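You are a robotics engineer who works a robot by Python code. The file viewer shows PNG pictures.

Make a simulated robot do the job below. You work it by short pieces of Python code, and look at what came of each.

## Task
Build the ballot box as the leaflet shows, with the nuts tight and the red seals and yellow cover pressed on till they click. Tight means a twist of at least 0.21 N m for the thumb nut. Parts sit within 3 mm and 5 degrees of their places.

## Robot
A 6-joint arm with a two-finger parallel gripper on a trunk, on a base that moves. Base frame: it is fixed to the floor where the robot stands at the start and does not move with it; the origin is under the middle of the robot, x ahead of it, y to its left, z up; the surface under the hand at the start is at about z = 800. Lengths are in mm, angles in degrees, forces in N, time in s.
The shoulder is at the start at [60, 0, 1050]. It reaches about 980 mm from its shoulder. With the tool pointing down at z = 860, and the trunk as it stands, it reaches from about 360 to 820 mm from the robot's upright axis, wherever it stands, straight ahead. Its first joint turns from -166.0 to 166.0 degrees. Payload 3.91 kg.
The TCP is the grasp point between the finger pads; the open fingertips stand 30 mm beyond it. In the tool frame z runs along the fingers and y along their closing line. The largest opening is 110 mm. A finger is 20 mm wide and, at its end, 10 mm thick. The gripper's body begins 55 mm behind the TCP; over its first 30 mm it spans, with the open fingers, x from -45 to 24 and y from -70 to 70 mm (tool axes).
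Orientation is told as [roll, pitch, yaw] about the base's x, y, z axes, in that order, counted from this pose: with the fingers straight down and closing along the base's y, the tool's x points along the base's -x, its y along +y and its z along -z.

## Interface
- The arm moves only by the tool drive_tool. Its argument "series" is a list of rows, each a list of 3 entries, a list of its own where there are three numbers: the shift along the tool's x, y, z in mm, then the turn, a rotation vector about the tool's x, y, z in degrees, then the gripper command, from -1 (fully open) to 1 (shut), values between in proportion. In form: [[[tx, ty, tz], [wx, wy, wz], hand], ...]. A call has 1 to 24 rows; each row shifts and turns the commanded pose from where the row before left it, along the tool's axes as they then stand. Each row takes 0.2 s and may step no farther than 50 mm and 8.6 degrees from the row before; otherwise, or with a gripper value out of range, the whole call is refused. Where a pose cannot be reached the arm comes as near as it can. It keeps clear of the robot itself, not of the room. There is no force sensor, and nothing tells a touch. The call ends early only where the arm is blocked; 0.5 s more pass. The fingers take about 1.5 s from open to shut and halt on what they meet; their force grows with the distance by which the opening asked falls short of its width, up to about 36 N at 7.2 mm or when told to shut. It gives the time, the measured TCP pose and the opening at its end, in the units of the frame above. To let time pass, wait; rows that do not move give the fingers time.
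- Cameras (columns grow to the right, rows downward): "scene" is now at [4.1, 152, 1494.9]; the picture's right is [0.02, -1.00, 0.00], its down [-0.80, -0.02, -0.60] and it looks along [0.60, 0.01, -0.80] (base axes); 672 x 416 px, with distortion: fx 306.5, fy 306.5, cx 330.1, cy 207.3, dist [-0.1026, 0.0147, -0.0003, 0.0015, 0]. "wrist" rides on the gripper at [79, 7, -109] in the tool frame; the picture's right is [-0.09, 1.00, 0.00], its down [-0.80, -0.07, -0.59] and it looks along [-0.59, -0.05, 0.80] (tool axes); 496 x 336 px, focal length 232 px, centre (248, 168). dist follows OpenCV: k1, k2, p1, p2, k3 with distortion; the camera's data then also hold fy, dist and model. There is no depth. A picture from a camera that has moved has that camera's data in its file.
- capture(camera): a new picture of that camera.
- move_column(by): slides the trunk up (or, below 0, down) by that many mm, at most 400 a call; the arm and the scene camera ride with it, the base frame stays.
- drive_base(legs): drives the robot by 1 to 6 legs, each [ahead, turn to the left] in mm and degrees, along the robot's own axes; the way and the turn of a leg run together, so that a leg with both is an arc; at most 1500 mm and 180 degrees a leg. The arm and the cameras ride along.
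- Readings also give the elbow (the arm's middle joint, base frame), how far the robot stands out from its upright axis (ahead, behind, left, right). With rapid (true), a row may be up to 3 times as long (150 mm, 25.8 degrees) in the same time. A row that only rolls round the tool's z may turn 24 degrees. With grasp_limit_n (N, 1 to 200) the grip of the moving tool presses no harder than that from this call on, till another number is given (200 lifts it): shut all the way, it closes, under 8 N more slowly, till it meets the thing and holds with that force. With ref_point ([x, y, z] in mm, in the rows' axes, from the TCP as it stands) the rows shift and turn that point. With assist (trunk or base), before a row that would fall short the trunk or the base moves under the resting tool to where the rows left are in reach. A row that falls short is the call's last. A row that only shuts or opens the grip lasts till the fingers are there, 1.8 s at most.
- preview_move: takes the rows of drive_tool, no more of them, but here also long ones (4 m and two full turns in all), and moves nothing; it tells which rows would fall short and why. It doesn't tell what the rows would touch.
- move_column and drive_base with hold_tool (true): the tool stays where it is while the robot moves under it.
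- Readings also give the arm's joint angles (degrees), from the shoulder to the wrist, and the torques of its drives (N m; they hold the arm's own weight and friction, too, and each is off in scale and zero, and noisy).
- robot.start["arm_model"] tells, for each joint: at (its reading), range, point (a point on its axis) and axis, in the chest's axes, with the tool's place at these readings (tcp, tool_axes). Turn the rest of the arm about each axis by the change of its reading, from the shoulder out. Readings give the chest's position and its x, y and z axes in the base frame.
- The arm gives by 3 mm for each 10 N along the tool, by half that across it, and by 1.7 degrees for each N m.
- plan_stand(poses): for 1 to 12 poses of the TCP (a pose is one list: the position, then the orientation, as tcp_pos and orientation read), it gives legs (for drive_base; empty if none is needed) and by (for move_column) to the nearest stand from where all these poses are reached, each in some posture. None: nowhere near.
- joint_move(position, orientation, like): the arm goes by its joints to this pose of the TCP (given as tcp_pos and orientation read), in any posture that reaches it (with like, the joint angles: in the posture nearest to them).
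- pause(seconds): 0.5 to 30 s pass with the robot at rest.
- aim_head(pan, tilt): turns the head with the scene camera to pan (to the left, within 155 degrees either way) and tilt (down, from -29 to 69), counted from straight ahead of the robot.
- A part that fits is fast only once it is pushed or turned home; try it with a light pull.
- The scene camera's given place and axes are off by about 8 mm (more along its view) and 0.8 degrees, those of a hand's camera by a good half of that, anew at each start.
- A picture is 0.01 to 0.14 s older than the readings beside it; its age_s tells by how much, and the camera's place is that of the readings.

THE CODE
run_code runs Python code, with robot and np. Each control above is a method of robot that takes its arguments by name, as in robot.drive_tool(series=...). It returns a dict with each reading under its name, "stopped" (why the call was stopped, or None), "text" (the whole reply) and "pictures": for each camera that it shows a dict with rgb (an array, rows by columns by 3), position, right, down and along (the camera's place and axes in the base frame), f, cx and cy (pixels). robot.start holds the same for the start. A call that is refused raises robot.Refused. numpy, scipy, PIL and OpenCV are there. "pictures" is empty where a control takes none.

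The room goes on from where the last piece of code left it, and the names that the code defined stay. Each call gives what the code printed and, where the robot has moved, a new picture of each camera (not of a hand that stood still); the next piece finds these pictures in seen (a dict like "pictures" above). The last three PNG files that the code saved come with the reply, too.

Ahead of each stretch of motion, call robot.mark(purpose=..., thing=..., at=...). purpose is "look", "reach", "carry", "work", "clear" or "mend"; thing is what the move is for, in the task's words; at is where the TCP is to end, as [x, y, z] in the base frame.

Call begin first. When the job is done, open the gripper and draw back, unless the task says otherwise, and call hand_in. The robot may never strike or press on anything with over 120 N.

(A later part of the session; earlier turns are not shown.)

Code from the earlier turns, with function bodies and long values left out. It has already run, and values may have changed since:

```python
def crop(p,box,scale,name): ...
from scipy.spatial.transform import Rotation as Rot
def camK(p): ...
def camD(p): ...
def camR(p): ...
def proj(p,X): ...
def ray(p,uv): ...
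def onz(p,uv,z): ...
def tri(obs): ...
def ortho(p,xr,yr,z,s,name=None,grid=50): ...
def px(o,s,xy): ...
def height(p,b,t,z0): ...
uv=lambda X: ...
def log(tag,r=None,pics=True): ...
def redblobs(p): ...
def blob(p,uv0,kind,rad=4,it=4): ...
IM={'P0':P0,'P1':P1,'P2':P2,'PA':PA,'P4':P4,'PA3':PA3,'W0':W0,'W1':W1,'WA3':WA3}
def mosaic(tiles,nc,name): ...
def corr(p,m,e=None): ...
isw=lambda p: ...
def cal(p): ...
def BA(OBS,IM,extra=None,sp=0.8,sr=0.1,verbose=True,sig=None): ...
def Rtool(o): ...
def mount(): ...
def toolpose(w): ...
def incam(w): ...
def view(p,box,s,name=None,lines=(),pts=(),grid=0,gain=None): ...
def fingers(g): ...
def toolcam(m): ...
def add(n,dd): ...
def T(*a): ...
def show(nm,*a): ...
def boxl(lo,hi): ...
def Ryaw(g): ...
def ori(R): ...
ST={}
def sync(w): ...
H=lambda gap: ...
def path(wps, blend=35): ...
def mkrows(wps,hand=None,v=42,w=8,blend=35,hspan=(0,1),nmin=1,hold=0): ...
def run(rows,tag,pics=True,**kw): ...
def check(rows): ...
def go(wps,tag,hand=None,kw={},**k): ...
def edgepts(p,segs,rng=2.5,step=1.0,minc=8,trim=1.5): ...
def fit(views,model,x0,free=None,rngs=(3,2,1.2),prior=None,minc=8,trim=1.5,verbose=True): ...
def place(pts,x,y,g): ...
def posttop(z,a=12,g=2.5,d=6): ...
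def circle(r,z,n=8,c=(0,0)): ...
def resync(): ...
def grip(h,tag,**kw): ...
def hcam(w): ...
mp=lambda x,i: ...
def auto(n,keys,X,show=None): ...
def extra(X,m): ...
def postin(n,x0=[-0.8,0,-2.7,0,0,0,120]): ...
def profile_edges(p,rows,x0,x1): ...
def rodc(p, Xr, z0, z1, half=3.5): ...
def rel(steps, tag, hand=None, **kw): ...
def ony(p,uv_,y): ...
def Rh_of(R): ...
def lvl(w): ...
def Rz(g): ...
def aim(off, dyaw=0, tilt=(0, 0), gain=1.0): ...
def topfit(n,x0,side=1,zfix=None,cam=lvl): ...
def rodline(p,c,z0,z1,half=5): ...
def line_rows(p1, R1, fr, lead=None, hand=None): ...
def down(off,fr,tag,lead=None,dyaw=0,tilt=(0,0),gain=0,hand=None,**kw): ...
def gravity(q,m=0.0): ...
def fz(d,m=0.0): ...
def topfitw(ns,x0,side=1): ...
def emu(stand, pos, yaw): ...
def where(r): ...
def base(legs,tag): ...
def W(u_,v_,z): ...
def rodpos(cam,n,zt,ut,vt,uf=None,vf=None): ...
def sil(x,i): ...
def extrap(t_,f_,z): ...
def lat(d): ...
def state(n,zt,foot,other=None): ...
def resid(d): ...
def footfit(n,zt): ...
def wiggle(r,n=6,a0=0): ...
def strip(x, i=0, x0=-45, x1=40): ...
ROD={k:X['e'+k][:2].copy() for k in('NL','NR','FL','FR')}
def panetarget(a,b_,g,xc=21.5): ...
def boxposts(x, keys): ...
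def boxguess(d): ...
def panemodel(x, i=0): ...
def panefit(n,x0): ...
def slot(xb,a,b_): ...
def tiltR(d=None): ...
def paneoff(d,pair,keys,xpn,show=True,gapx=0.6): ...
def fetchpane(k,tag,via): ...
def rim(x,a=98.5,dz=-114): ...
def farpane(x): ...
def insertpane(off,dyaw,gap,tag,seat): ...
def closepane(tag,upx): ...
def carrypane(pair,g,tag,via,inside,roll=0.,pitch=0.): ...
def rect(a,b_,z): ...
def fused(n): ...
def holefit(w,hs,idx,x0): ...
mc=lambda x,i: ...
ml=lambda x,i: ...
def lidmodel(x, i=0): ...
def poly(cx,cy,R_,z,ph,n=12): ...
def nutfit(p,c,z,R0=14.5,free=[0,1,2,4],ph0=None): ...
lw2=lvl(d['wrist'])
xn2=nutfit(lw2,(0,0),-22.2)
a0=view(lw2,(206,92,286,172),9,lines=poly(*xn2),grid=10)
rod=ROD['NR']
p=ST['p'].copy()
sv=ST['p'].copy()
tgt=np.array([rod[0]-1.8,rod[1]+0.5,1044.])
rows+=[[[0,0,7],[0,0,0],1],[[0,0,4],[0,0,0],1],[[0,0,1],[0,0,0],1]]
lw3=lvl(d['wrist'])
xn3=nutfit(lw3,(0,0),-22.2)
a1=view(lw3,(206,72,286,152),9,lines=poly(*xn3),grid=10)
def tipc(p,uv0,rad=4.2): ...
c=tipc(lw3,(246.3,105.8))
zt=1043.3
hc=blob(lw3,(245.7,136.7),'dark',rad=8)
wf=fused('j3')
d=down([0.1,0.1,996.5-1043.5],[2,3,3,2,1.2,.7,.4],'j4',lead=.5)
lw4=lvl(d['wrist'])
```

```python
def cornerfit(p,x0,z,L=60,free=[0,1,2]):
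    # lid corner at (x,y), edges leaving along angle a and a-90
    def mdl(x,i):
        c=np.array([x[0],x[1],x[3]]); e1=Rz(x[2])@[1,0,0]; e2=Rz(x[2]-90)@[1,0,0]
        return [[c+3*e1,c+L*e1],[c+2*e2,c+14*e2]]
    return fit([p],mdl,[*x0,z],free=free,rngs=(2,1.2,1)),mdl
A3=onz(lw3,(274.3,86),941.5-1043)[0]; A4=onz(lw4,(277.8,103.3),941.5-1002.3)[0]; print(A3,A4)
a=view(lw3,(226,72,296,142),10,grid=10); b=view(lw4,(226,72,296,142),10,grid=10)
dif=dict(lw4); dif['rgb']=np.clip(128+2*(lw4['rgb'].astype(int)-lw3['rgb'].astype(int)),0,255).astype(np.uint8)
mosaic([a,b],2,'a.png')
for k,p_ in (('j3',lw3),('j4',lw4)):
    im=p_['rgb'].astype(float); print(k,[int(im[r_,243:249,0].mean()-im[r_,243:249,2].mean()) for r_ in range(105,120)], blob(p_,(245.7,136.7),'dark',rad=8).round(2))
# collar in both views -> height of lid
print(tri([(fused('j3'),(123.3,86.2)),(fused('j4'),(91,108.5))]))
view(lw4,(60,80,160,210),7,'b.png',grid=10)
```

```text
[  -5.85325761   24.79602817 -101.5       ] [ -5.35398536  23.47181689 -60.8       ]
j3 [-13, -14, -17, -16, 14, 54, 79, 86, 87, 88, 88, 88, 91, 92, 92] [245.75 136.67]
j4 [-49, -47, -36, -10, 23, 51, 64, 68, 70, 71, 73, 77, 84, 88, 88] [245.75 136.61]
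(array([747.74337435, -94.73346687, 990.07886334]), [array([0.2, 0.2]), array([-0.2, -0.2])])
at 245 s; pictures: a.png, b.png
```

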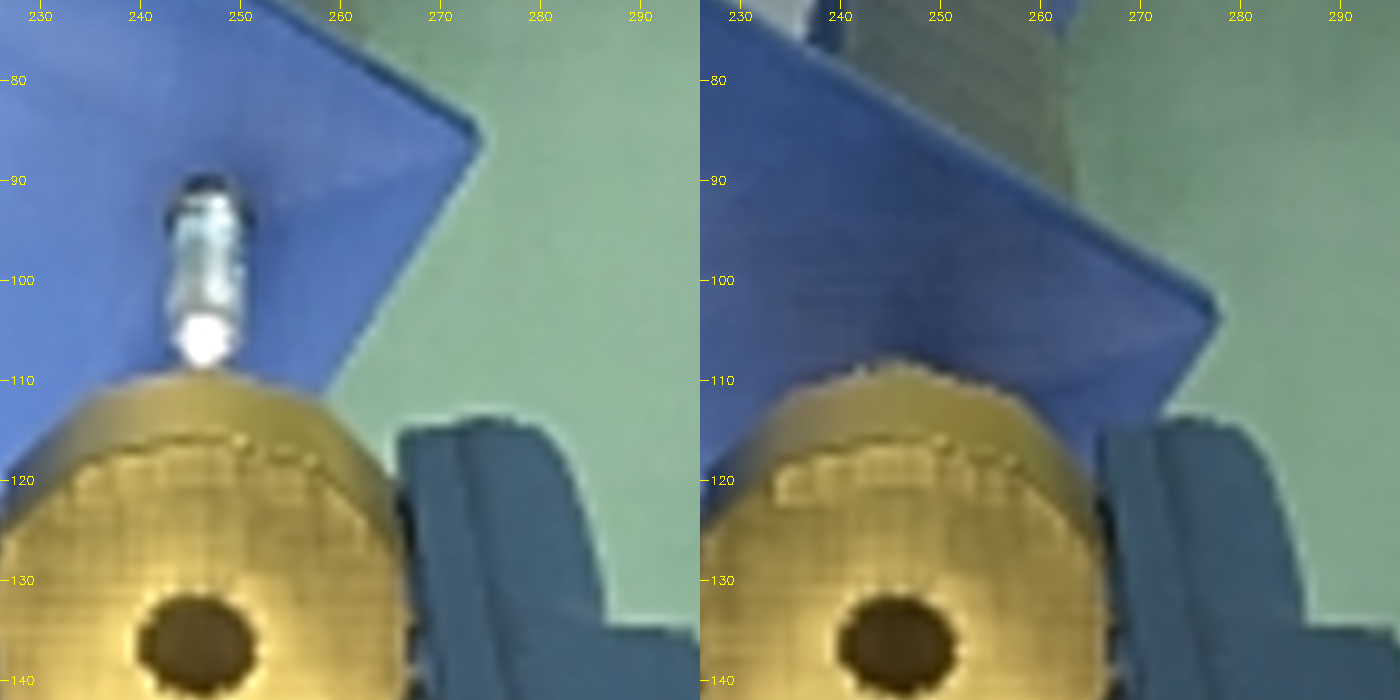

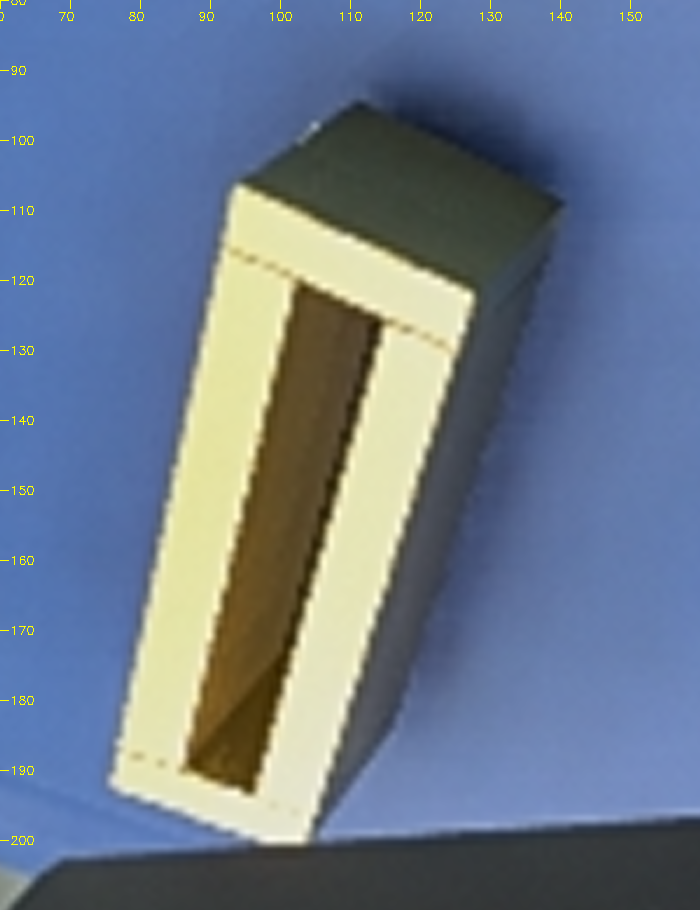

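```python
def visible(p,segs,mask=None,step=6):
    out=[]
    for a,b in segs:
        a=np.array(a,float);b=np.array(b,float); n=max(1,int(np.linalg.norm(b-a)/step/3))
        for i in range(n):
            out.append([a+(b-a)*i/n,a+(b-a)*(i+1)/n])
    return np.array(out)
def free_px(q):
    u_,v_=q
    if not(3<u_<492 and 3<v_<330): return False
    if v_>205-(u_-60)*0.059-5: return False
    if v_>104 and abs(u_-246)<46+max(0,v_-130)*.55+ (8 if v_>130 else 0): return False
    return True
LID=visible(None,rect(97.7,97.7,0)+rect(11,42.7,24))   # box frame: x along u, collar long along y
def lidpose(p,x0,free,mask=free_px,verbose=True):
    T_=lambda x,S_: S_@Rot.from_euler('xyz',[x[4],x[5],x[3]],degrees=True).as_matrix().T+x[:3]
    x0=np.array(x0,float); S0=T_(x0,LID)
    keep=[i for i in range(len(LID)) if all(mask(q) for q in proj(p,S0[i])) and np.dot(S0[i][0]-p['position'],p['along'])>20]
    S_=LID[keep]; x=fit([p],lambda x,i:T_(x,S_),x0,free=free,rngs=(2.5,1.5,1.0),verbose=verbose,trim=.5)
    return x,T_(x,S_)
def lidguess(tag):
    p,R=toolpose(IM[tag+'w']); g=ori(R)[2]; c=Rz(-g)@(np.array([725.7,-41.7,941.5])-p); return [*c,19.45-g,0,0]
tiles=[];FIT={}
for k in('j3','j4'):
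    hp=hcam(IM[k+'w']); x,S_=lidpose(hp,lidguess(k),[0,1,2,3,4,5]); FIT[k]=x
    Rl=Rot.from_euler('xyz',[x[4],x[5],x[3]],degrees=True).as_matrix()
    print(k,'rod at nut-bottom level',[(x[:3]+Rl@[-80,-80,z]).round(2) for z in(0,27)])
    tiles.append(view(hp,(0,0,300,210),3.5,lines=S_))
mosaic(tiles,1,'a.png')
hp=hcam(IM['j3w']); x=FIT['j3']; Rl=Rot.from_euler('xyz',[x[4],x[5],x[3]],degrees=True).as_matrix()
for z,c_ in((0,(246.9,93.7)),(27,c),(28.5,c)):
    o=Rl.T@(hp['position']-x[:3]); dd=Rl.T@ray(hp,c_)[0]; print('rod in lid frame',(o+dd*(z-o[2])/dd[2]).round(2))
print('hole',onz(hp,(245.75,136.65),-22.2).round(2))
```

```text
fit [  18.51 -109.83 -101.65 -125.16    0.15    0.69] n [596] mad 0.15
j3 rod at nut-bottom level [array([  -0.82,    1.64, -100.89]), array([ -1.07,   1.41, -73.89])]
fit [  18.94 -109.74  -58.3  -124.75    0.63    2.56] n [375] mad 0.19
j4 rod at nut-bottom level [array([ -1.21,   1.55, -55.6 ]), array([ -2.14,   0.73, -28.63])]
rod in lid frame [-79.15 -78.97   0.  ]
rod in lid frame [-79.59 -78.12  27.  ]
rod in lid frame [-79.32 -78.62  28.5 ]
hole [[  0.17  -0.27 -22.2 ]]
at 245 s; pictures: a.png
```

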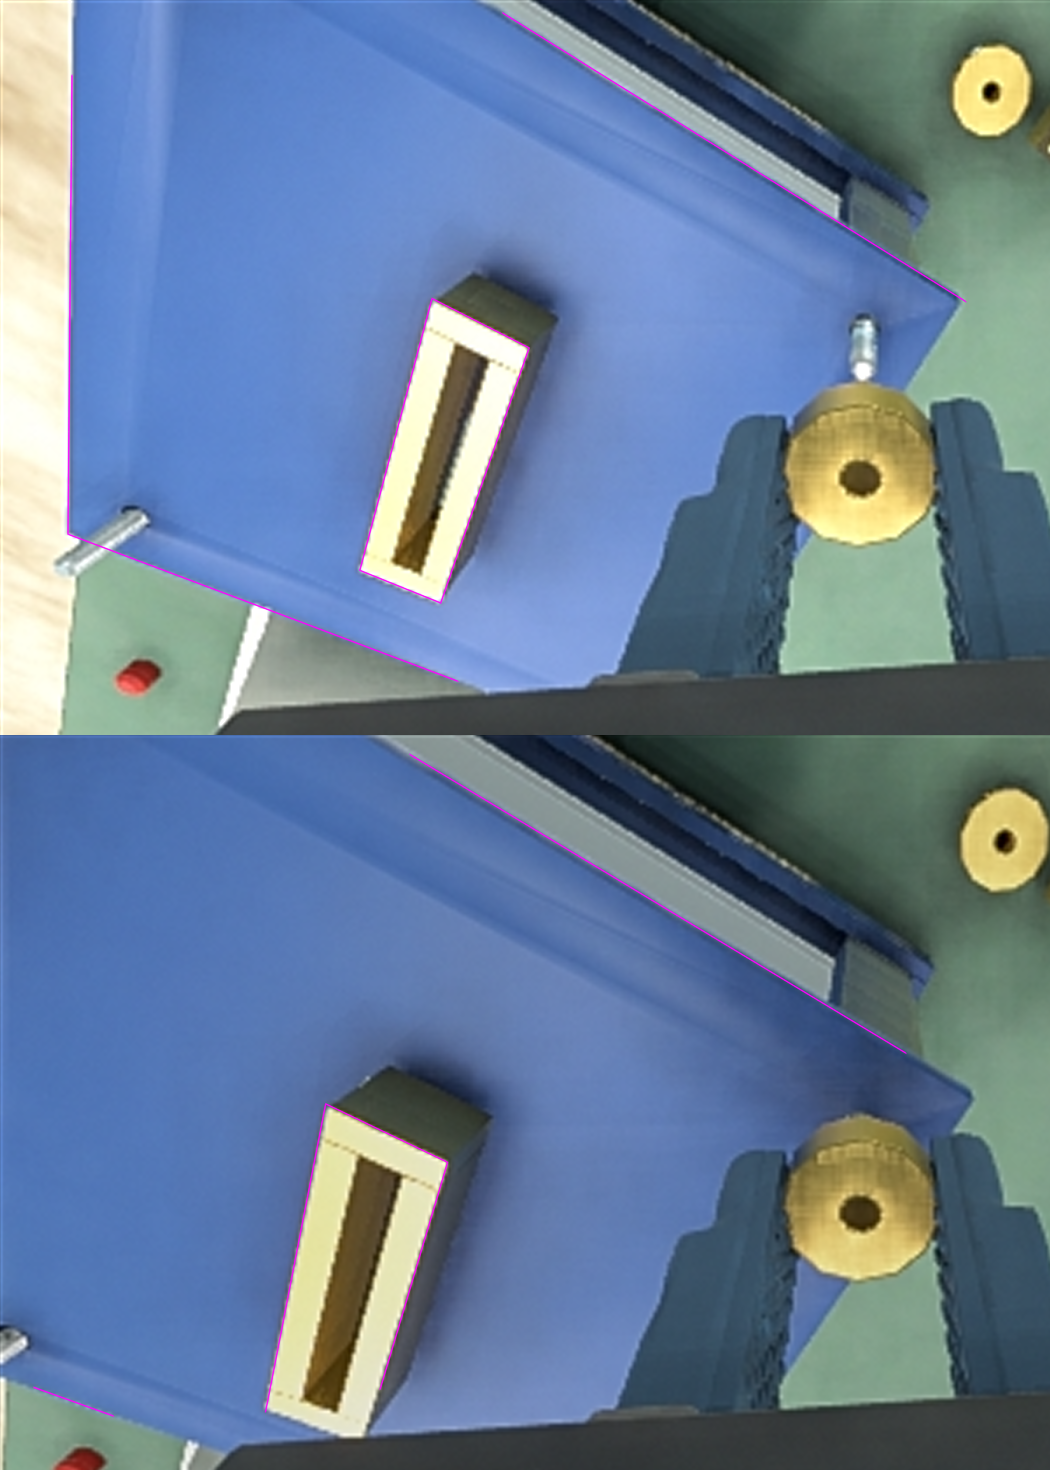

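```python
robot.mark(purpose='work',thing='thumb nut',at=[677,-144,997])
st=wiggle(1.4,6,a0=210); st[0]=(st[0][0],st[0][1],1.5)
d=rel(st,'j5'); print('fz',fz(d),lat(d))
lw5=lvl(d['wrist'])
view(lw5,(196,82,296,172),9,'a.png',lines=poly(*xn3),grid=10)
```

```text
j5 t 246.7 tcp [ 676.48 -143.83 1003.01] [ -0.35   0.47 144.84] err [ 1.48 -0.55  4.51] [-0.35  0.47 -0.16] read [677.8, -144.7, 1002.7] gap 25.2
   q [31.6, 32.4, 0.0, 89.0, 0.2, 58.2, -160.2] tau [-0.22, -18.46, -0.07, -5.22, -0.11, -0.04, -0.03] chestz 1049.6
fz 5.458807091722171 (np.float64(-0.4), -0.1)
at 247 s; pictures: scene, wrist, a.png
```

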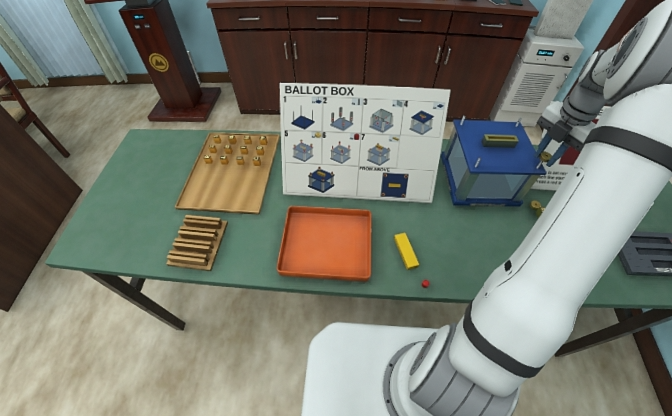

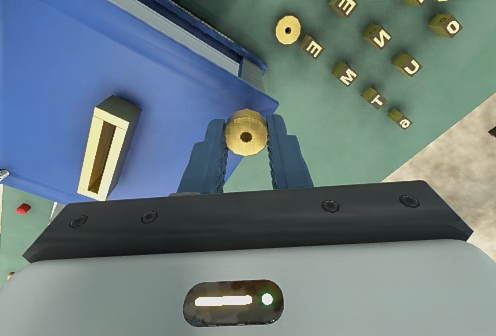

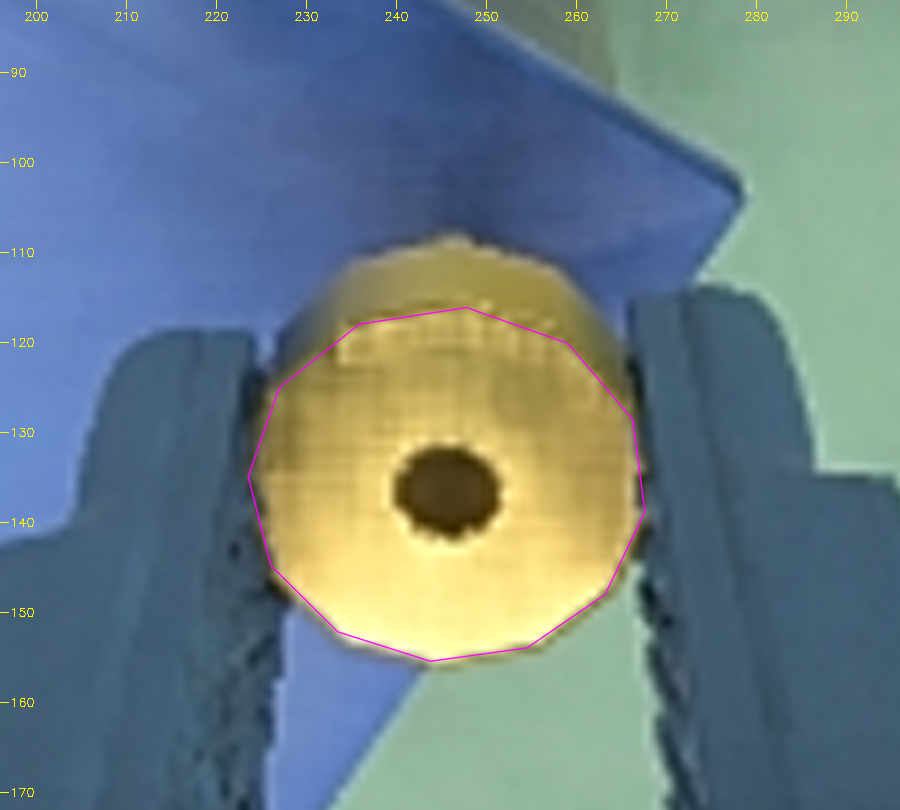

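```python
o=[]
for k,g in (('j0',(49,184)),('j3',(283.3,26.3)),('j4',(287.3,30.5)),('j5',(287.8,30.3))):
    p_=fused(k); c_=blob(p_,g,'dark',rad=4); o.append((p_,c_)); print(k,c_.round(2))
print(tri(o))
t=[view(fused('j0'),(25,160,95,210),10,grid=10),view(fused('j4'),(262,8,332,58),10,grid=10),view(fused('j1'),(45,0,115,50),10,grid=10),view(fused('j0'),(210,85,280,135),10,grid=10,gain=.6)]
mosaic(t,2,'a.png')
# leaflet icon of the nut
for k in IM:
    if k.endswith('w') and k[0] in 'cdefg':
        p_=cal(IM[k]); Xi=W(672,213,947); dz=np.dot(Xi-p_['position'],p_['along']); q=proj(p_,Xi)[0]
        if dz>50 and 0<q[0]<496 and 0<q[1]<190: print(k,dz.round(),q.round())
```

```text
j0 [ 49.17 187.58]
j3 [283.04  26.16]
j4 [286.8   30.35]
j5 [287.55  30.06]
(array([ 681.6893372 , -205.20612215,  812.3982056 ]), [array([-1.1, -0.8]), array([-0.6,  1. ]), array([0.7, 0.1]), array([-0.1, -0. ])])
at 247 s; pictures: a.png
```

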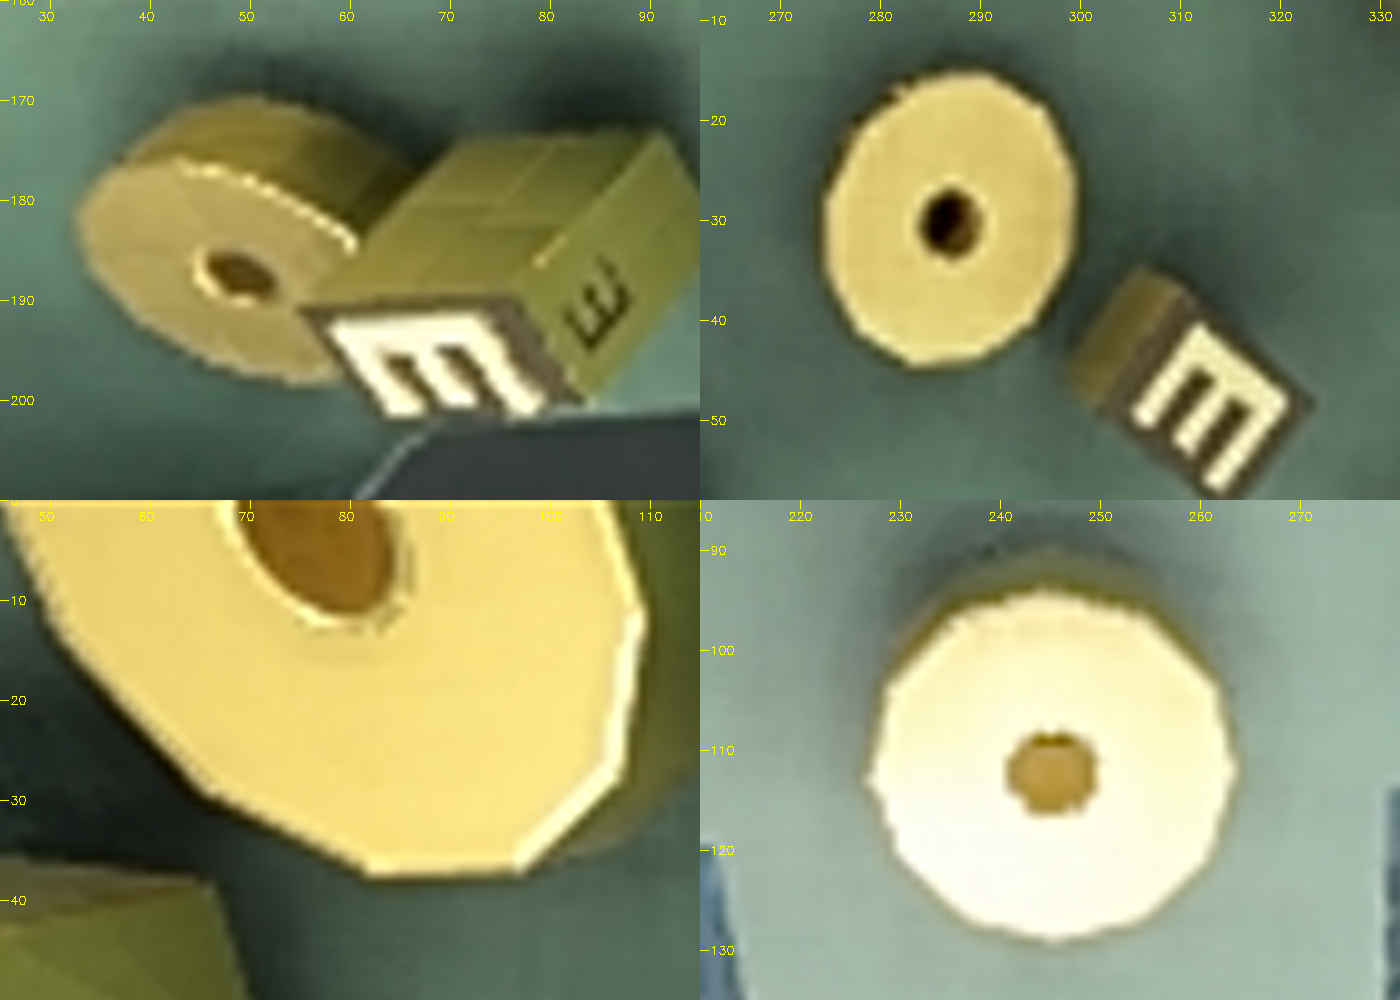

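```python
for k in('j3','j4','j5'):
    nutfit(fused(k),(681.7,-205.2),811,R0=13.7)
for k in ('j0','j1','j2'):
    p_=fused(k); print(k,p_['position'].round(1)); nutfit(p_,(513.8,-318),811,R0=13.7)
hp=hcam(IM['j3w'])
for z in(-18,-19,-20,-22): nutfit(hp,(-1,-.3),z,R0=13.6,ph0=19)
# fingers: inner faces at tip
for q in((223.3,119.2),(265.7,115.3)): print(onz(hp,q,-30)[0].round(2))
# table height from type bases: j0 and j1
print(tri([(fused('j0'),(176.5,57.0)),(fused('j1'),(171.5,51.5))]))
view(fused('j0'),(125,45,195,105),10,'a.png',grid=10); view(fused('j1'),(105,40,185,100),10,'b.png',grid=10)
```

```text
nut [ 681.69 -206.58   13.96  811.      7.78] mad 0.07 n 54
nut [ 681.88 -204.9    14.08  811.      7.5 ] mad 0.08 n 66
nut [ 681.33 -205.44   14.03  811.      7.78] mad 0.08 n 66
j0 [ 526.2 -387.4  979.8]
nut [ 513.8  -317.94   13.9   811.     12.95] mad 0.07 n 91
j1 [ 539.6 -383.   936.5]
nut [ 514.02 -320.26   13.55  811.     12.65] mad 0.15 n 112
j2 [ 539.5 -382.2  937.7]
nut [ 514.43 -318.68   13.89  811.     22.56] mad 0.19 n 108
nut [ -1.96  -0.16  13.43 -18.    22.21] mad 0.18 n 105
nut [ -1.44  -0.21  13.54 -19.    22.68] mad 0.17 n 105
nut [ -0.89  -0.28  13.65 -20.    22.53] mad 0.18 n 105
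nut [  0.19  -0.38  13.86 -22.    22.63] mad 0.17 n 107
[ -9.2  -13.72 -30.  ]
[ -9.55  13.09 -30.  ]
(array([ 578.60970168, -333.97197419,  758.34518874]), [array([ 0.8, -0.6]), array([-1.1,  0.5])])
at 247 s; pictures: a.png, b.png
```

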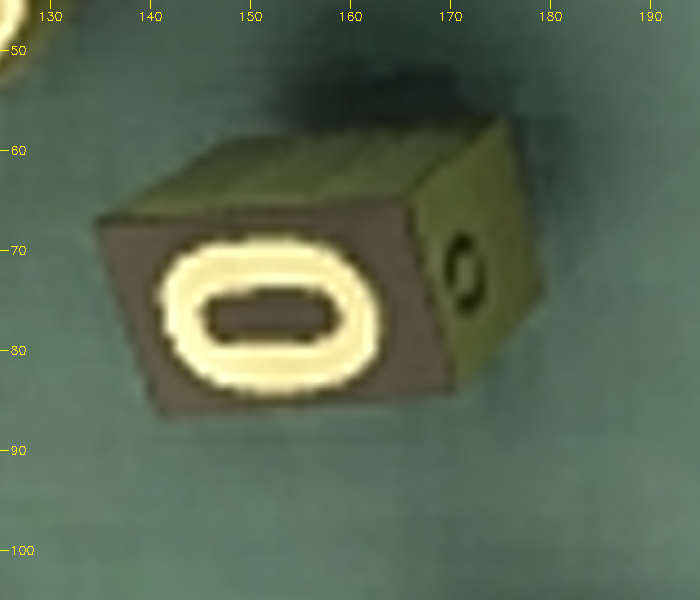

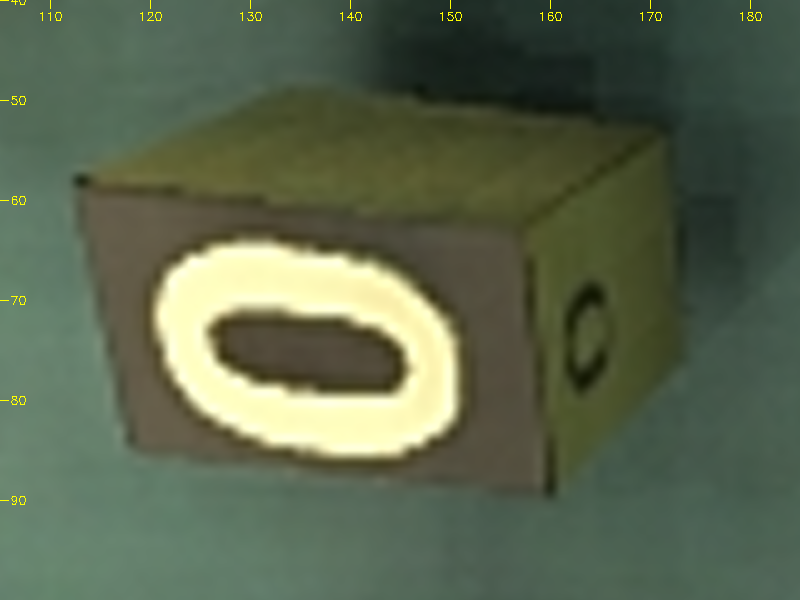

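```python
d=rel([(0.3,0,3.5),(1.2,-0.4,0.5),(0,0,-2),(0,0,-2),(0,0,-1)],'j6'); print('fz',fz(d),lat(d))
lw6=lvl(d['wrist'])
view(lw6,(196,82,296,172),9,'a.png',lines=poly(*xn3),grid=10)
```

```text
j6 t 247.9 tcp [ 676.65 -143.31 1002.15] [ -0.25   0.58 144.93] err [ 2.65 -1.21  4.65] [-0.25  0.58 -0.07] read [676.9, -144.4, 1002.2] gap 25.2
   q [31.5, 32.3, 0.0, 89.3, 0.1, 57.9, -160.0] tau [0.14, -15.61, -0.23, -4.94, -0.04, -0.29, -0.02] chestz 1049.7
fz 10.749629935793656 (np.float64(0.3), -1.0)
at 248 s; pictures: scene, wrist, a.png
```

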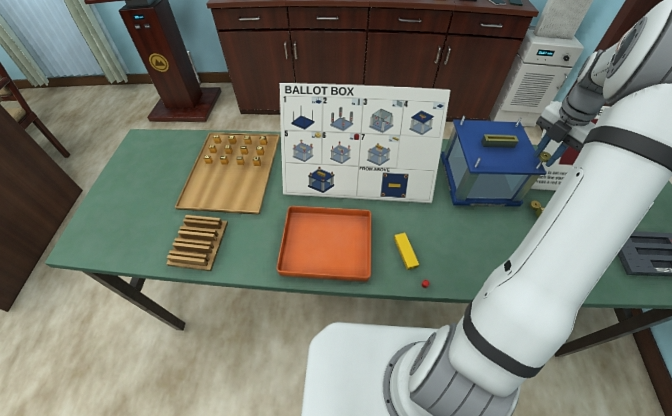

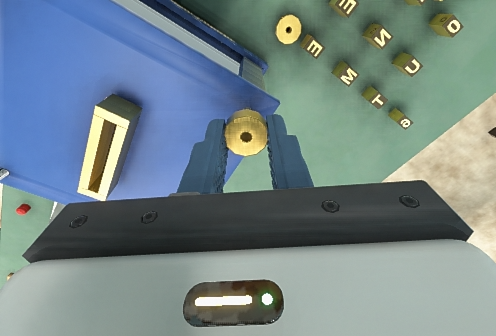

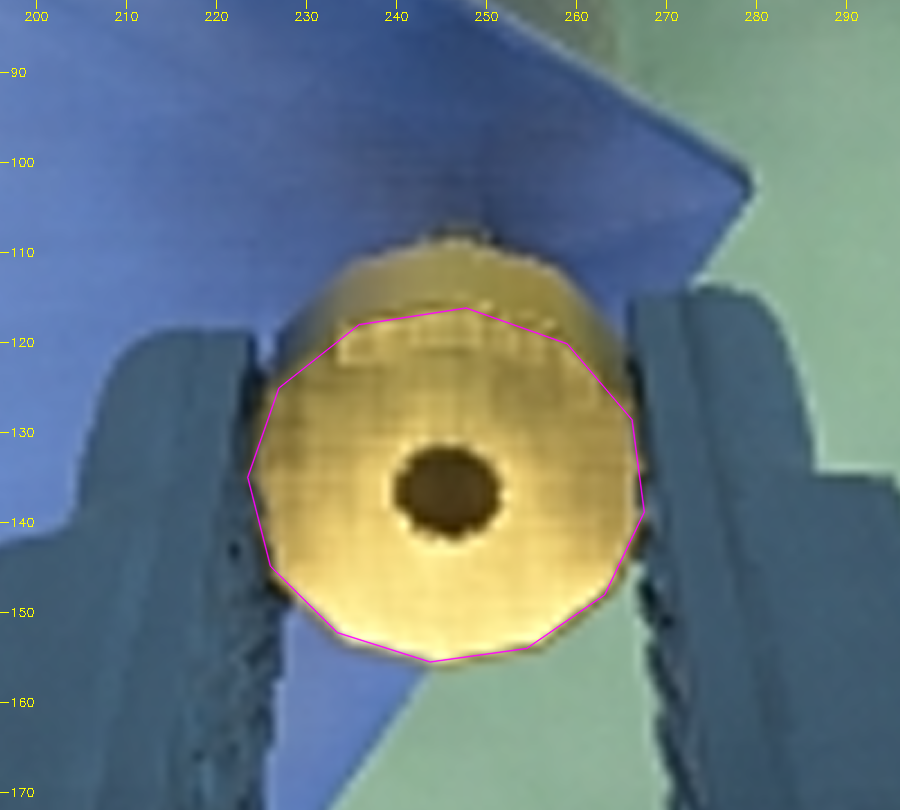

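```python
def turn(deg,tag,step=24,hand=None,**kw):
    n=int(np.ceil(abs(deg)/step-1e-9)); h=ST['h'] if hand is None else hand
    d=run([[[0,0,0],[0,0,deg/n],h]]*n,tag,**kw); print('fz',round(fz(d),1),lat(d),'T7',d['r']['joint torques'][6]); return d
d=turn(92,'j7')
lw7=lvl(d['wrist'])
view(lw7,(196,82,296,172),9,'a.png',lines=poly(*xn3),grid=10)
```

```text
j7 t 249.1 tcp [ 675.44 -142.1  1001.65] [-0.8  -0.31 53.09] err [ 1.44 -0.01  4.15] [-0.8  -0.31  0.09] read [676.6, -143.5, 1002.3] gap 25.2
   q [31.5, 32.1, 0.0, 89.7, 0.2, 57.4, -68.3] tau [0.56, -15.17, -0.25, -4.15, -0.35, 0.34, 0.01] chestz 1049.6
fz 11.5 (np.float64(1.1), 1.1) T7 0.01
at 249 s; pictures: scene, wrist, a.png
```

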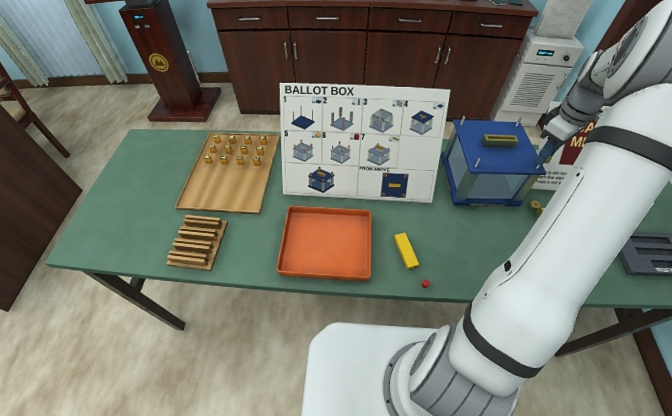

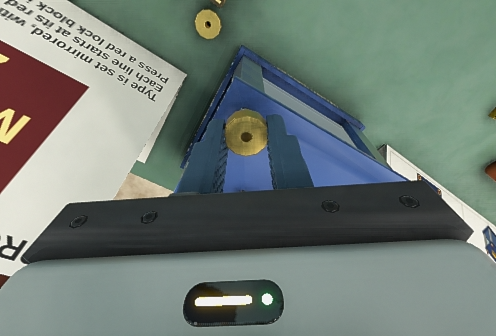

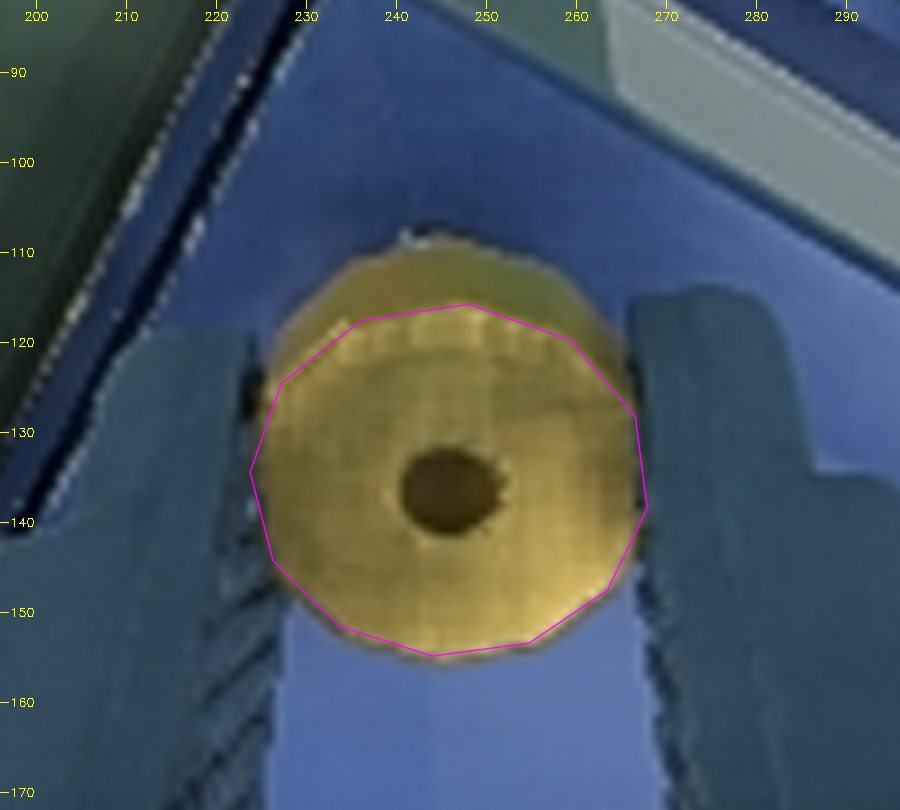

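```python
t=[]
for k in('j3','j4','j6','j7'):
    t.append(view(hcam(IM[k+'w']),(231,86,261,116),22,grid=5,gain=.7))
mosaic(t,2,'a.png')
for k,q in(('j6',(246.8,107.3)),('j7',(244.3,107.2))):
    for nm,p_ in(('hand',hcam(IM[k+'w'])),('lvl',lvl(IM[k+'w']))):
        print(k,nm,onz(p_,q,-60.5)[0].round(2),'hole',onz(p_,(245.75,136.65),-20)[0].round(2))
print('j3 near edge of hole',onz(lw3,(246.8,89.6),-101.5)[0].round(2))
view(lw7,(150,20,350,170),6,'b.png',grid=10,gain=.8)
```

```text
j6 hand [ -3.73   0.64 -60.5 ] hole [ -1.02  -0.15 -20.  ]
j6 lvl [ -4.33   0.38 -60.5 ] hole [ -1.22  -0.24 -20.  ]
j7 hand [ -3.97  -1.22 -60.5 ] hole [ -1.02  -0.15 -20.  ]
j7 lvl [ -3.64  -2.06 -60.5 ] hole [ -0.91  -0.43 -20.  ]
j3 near edge of hole [  -4.74    0.34 -101.5 ]
at 249 s; pictures: a.png, b.png
```

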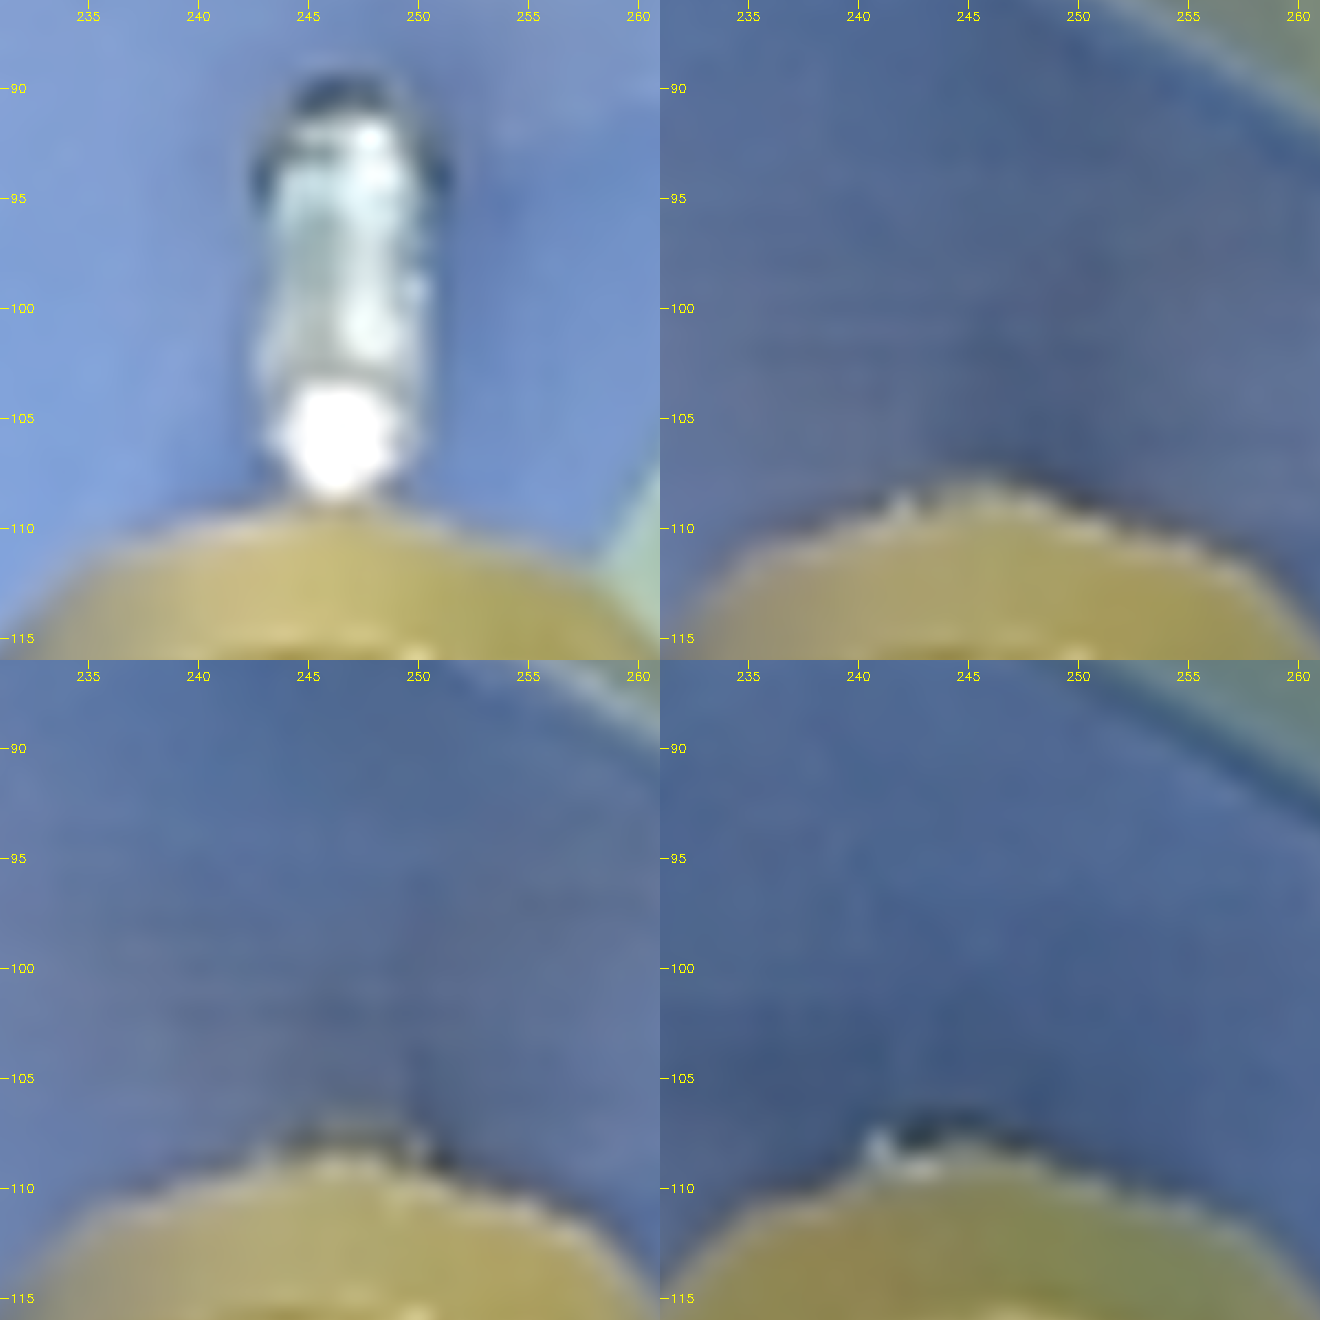

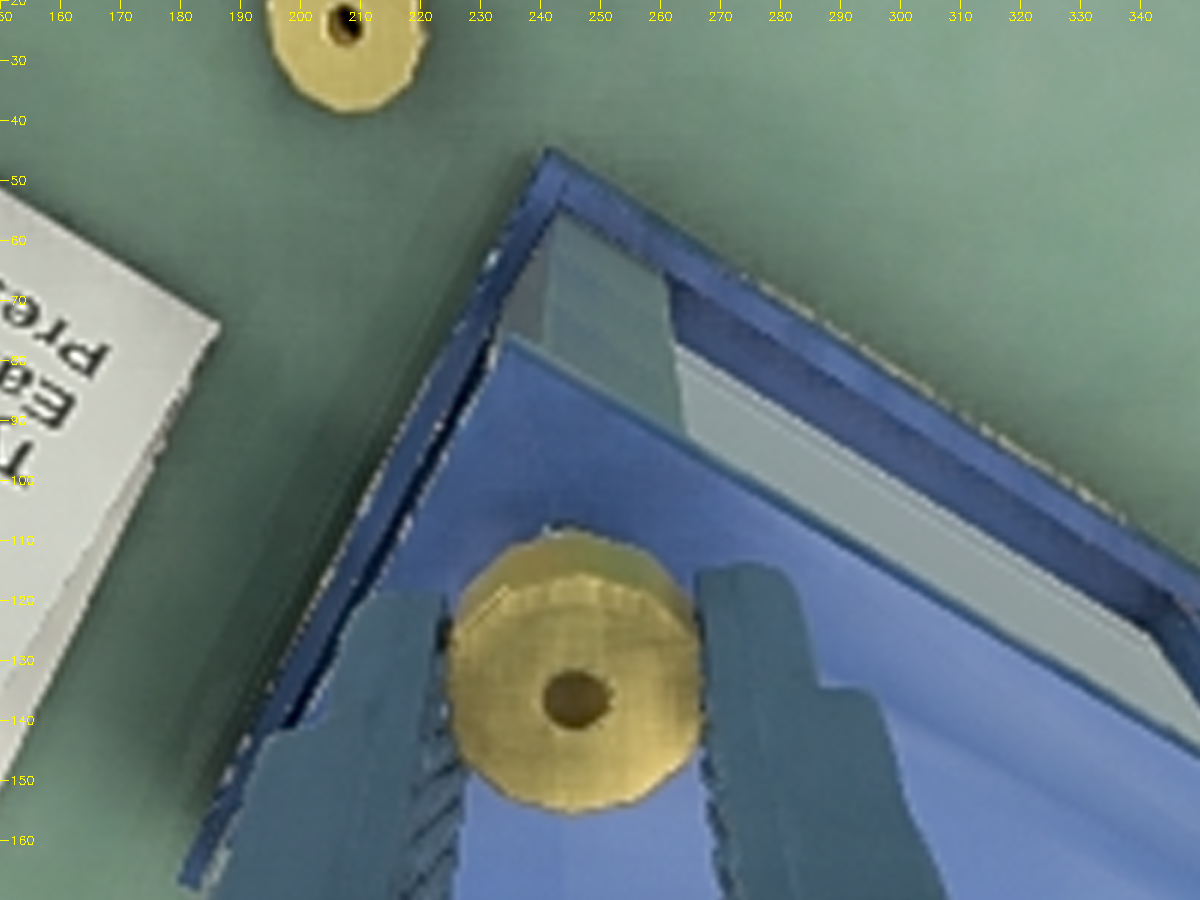

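```python
d=rel([(0,-0.6,2.5),(-0.5,-1.2,0),(-0.3,-0.1,0),(0.6,0.1,0),(0.6,0.1,0),(0.6,0,0),(0.6,0,0),(0,0,-1)],'j8'); print('fz',fz(d),lat(d))
lw8=lvl(d['wrist'])
mosaic([view(lw8,(216,72,286,152),10,grid=10,gain=.7),view(lw7,(216,72,286,152),10,grid=10,gain=.7)],2,'a.png')
```

```text
j8 t 251.0 tcp [ 677.95 -144.64 1002.53] [-0.43 -0.04 52.92] err [ 1.63 -2.81  3.53] [-0.43 -0.04 -0.08] read [678.2, -143.1, 1001.4] gap 25.2
   q [31.5, 32.5, 0.0, 88.9, 0.0, 58.2, -68.2] tau [-1.11, -17.31, 0.12, -6.29, 0.19, -0.44, -0.02] chestz 1049.7
fz 7.677475807699402 (np.float64(-2.1), -1.5)
at 251 s; pictures: scene, wrist, a.png
```

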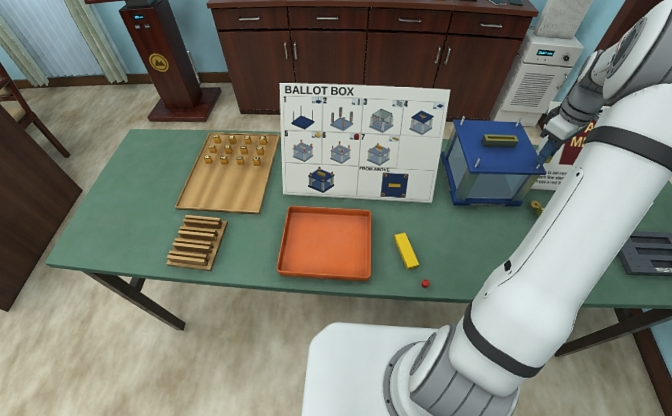

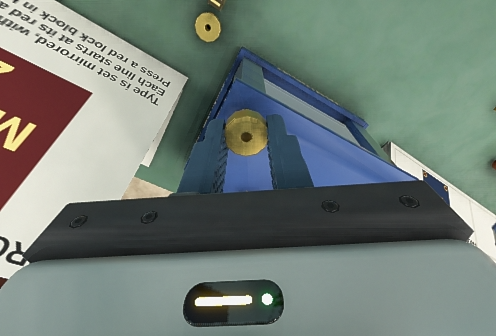

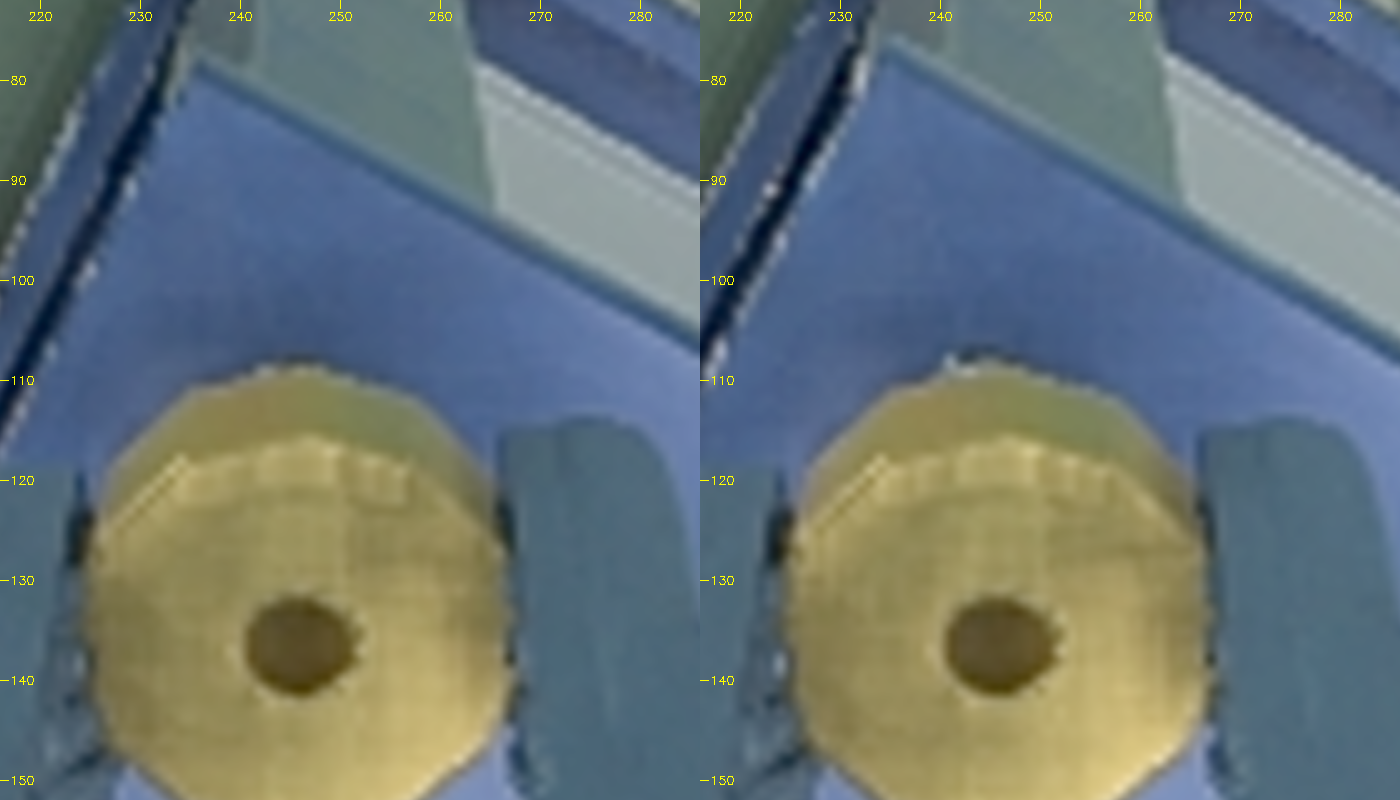

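```python
P0_=fused('j0'); P4_=fused('j4'); P3_=fused('j3')
print('E base a',tri([(P0_,(71.3,174.0)),(P4_,(298.6,45.3))]))
print('E base b',tri([(P0_,(91,173)),(P4_,(298.6,45.3))]))
print('E base c',tri([(P0_,(71.3,174.0)),(P4_,(306.5,34.5))]))
print('E top a',tri([(P0_,(55,191)),(P4_,(301.8,49.3))]))
print('E top b',tri([(P0_,(55,191)),(P4_,(310.8,37.8))]))
print('n4',tri([(P0_,(48.7,187.3)),(P4_,(286.9,30.3))]))
mosaic([view(P0_,(25,160,115,215),14,grid=10,gain=.7),view(P4_,(262,8,352,63),14,grid=10,gain=.7)],1,'a.png')
view(P3_,(8,136,52,172),22,'b.png',grid=5)
```

```text
E base a (array([ 662.54638457, -210.94018691,  800.64665111]), [array([4.4, 3.9]), array([ 0.8, -5. ])])
E base b (array([ 655.69937406, -208.12596806,  787.21072721]), [array([0., 0.]), array([ 0., -0.])])
E base c (array([ 662.82261424, -219.64188508,  804.84510746]), [array([-0.5, -0.4]), array([-0.1,  0.5])])
E top a (array([ 662.49441682, -210.13107463,  824.71339941]), [array([5. , 4.1]), array([ 0.9, -5.4])])
E top b (array([ 662.43674574, -219.22019339,  828.55474655]), [array([-0.5, -0.4]), array([-0.1,  0.5])])
n4 (array([ 681.86388297, -204.57006535,  812.0600867 ]), [array([-0.4, -0.3]), array([-0.1,  0.4])])
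at 251 s; pictures: a.png, b.png
```

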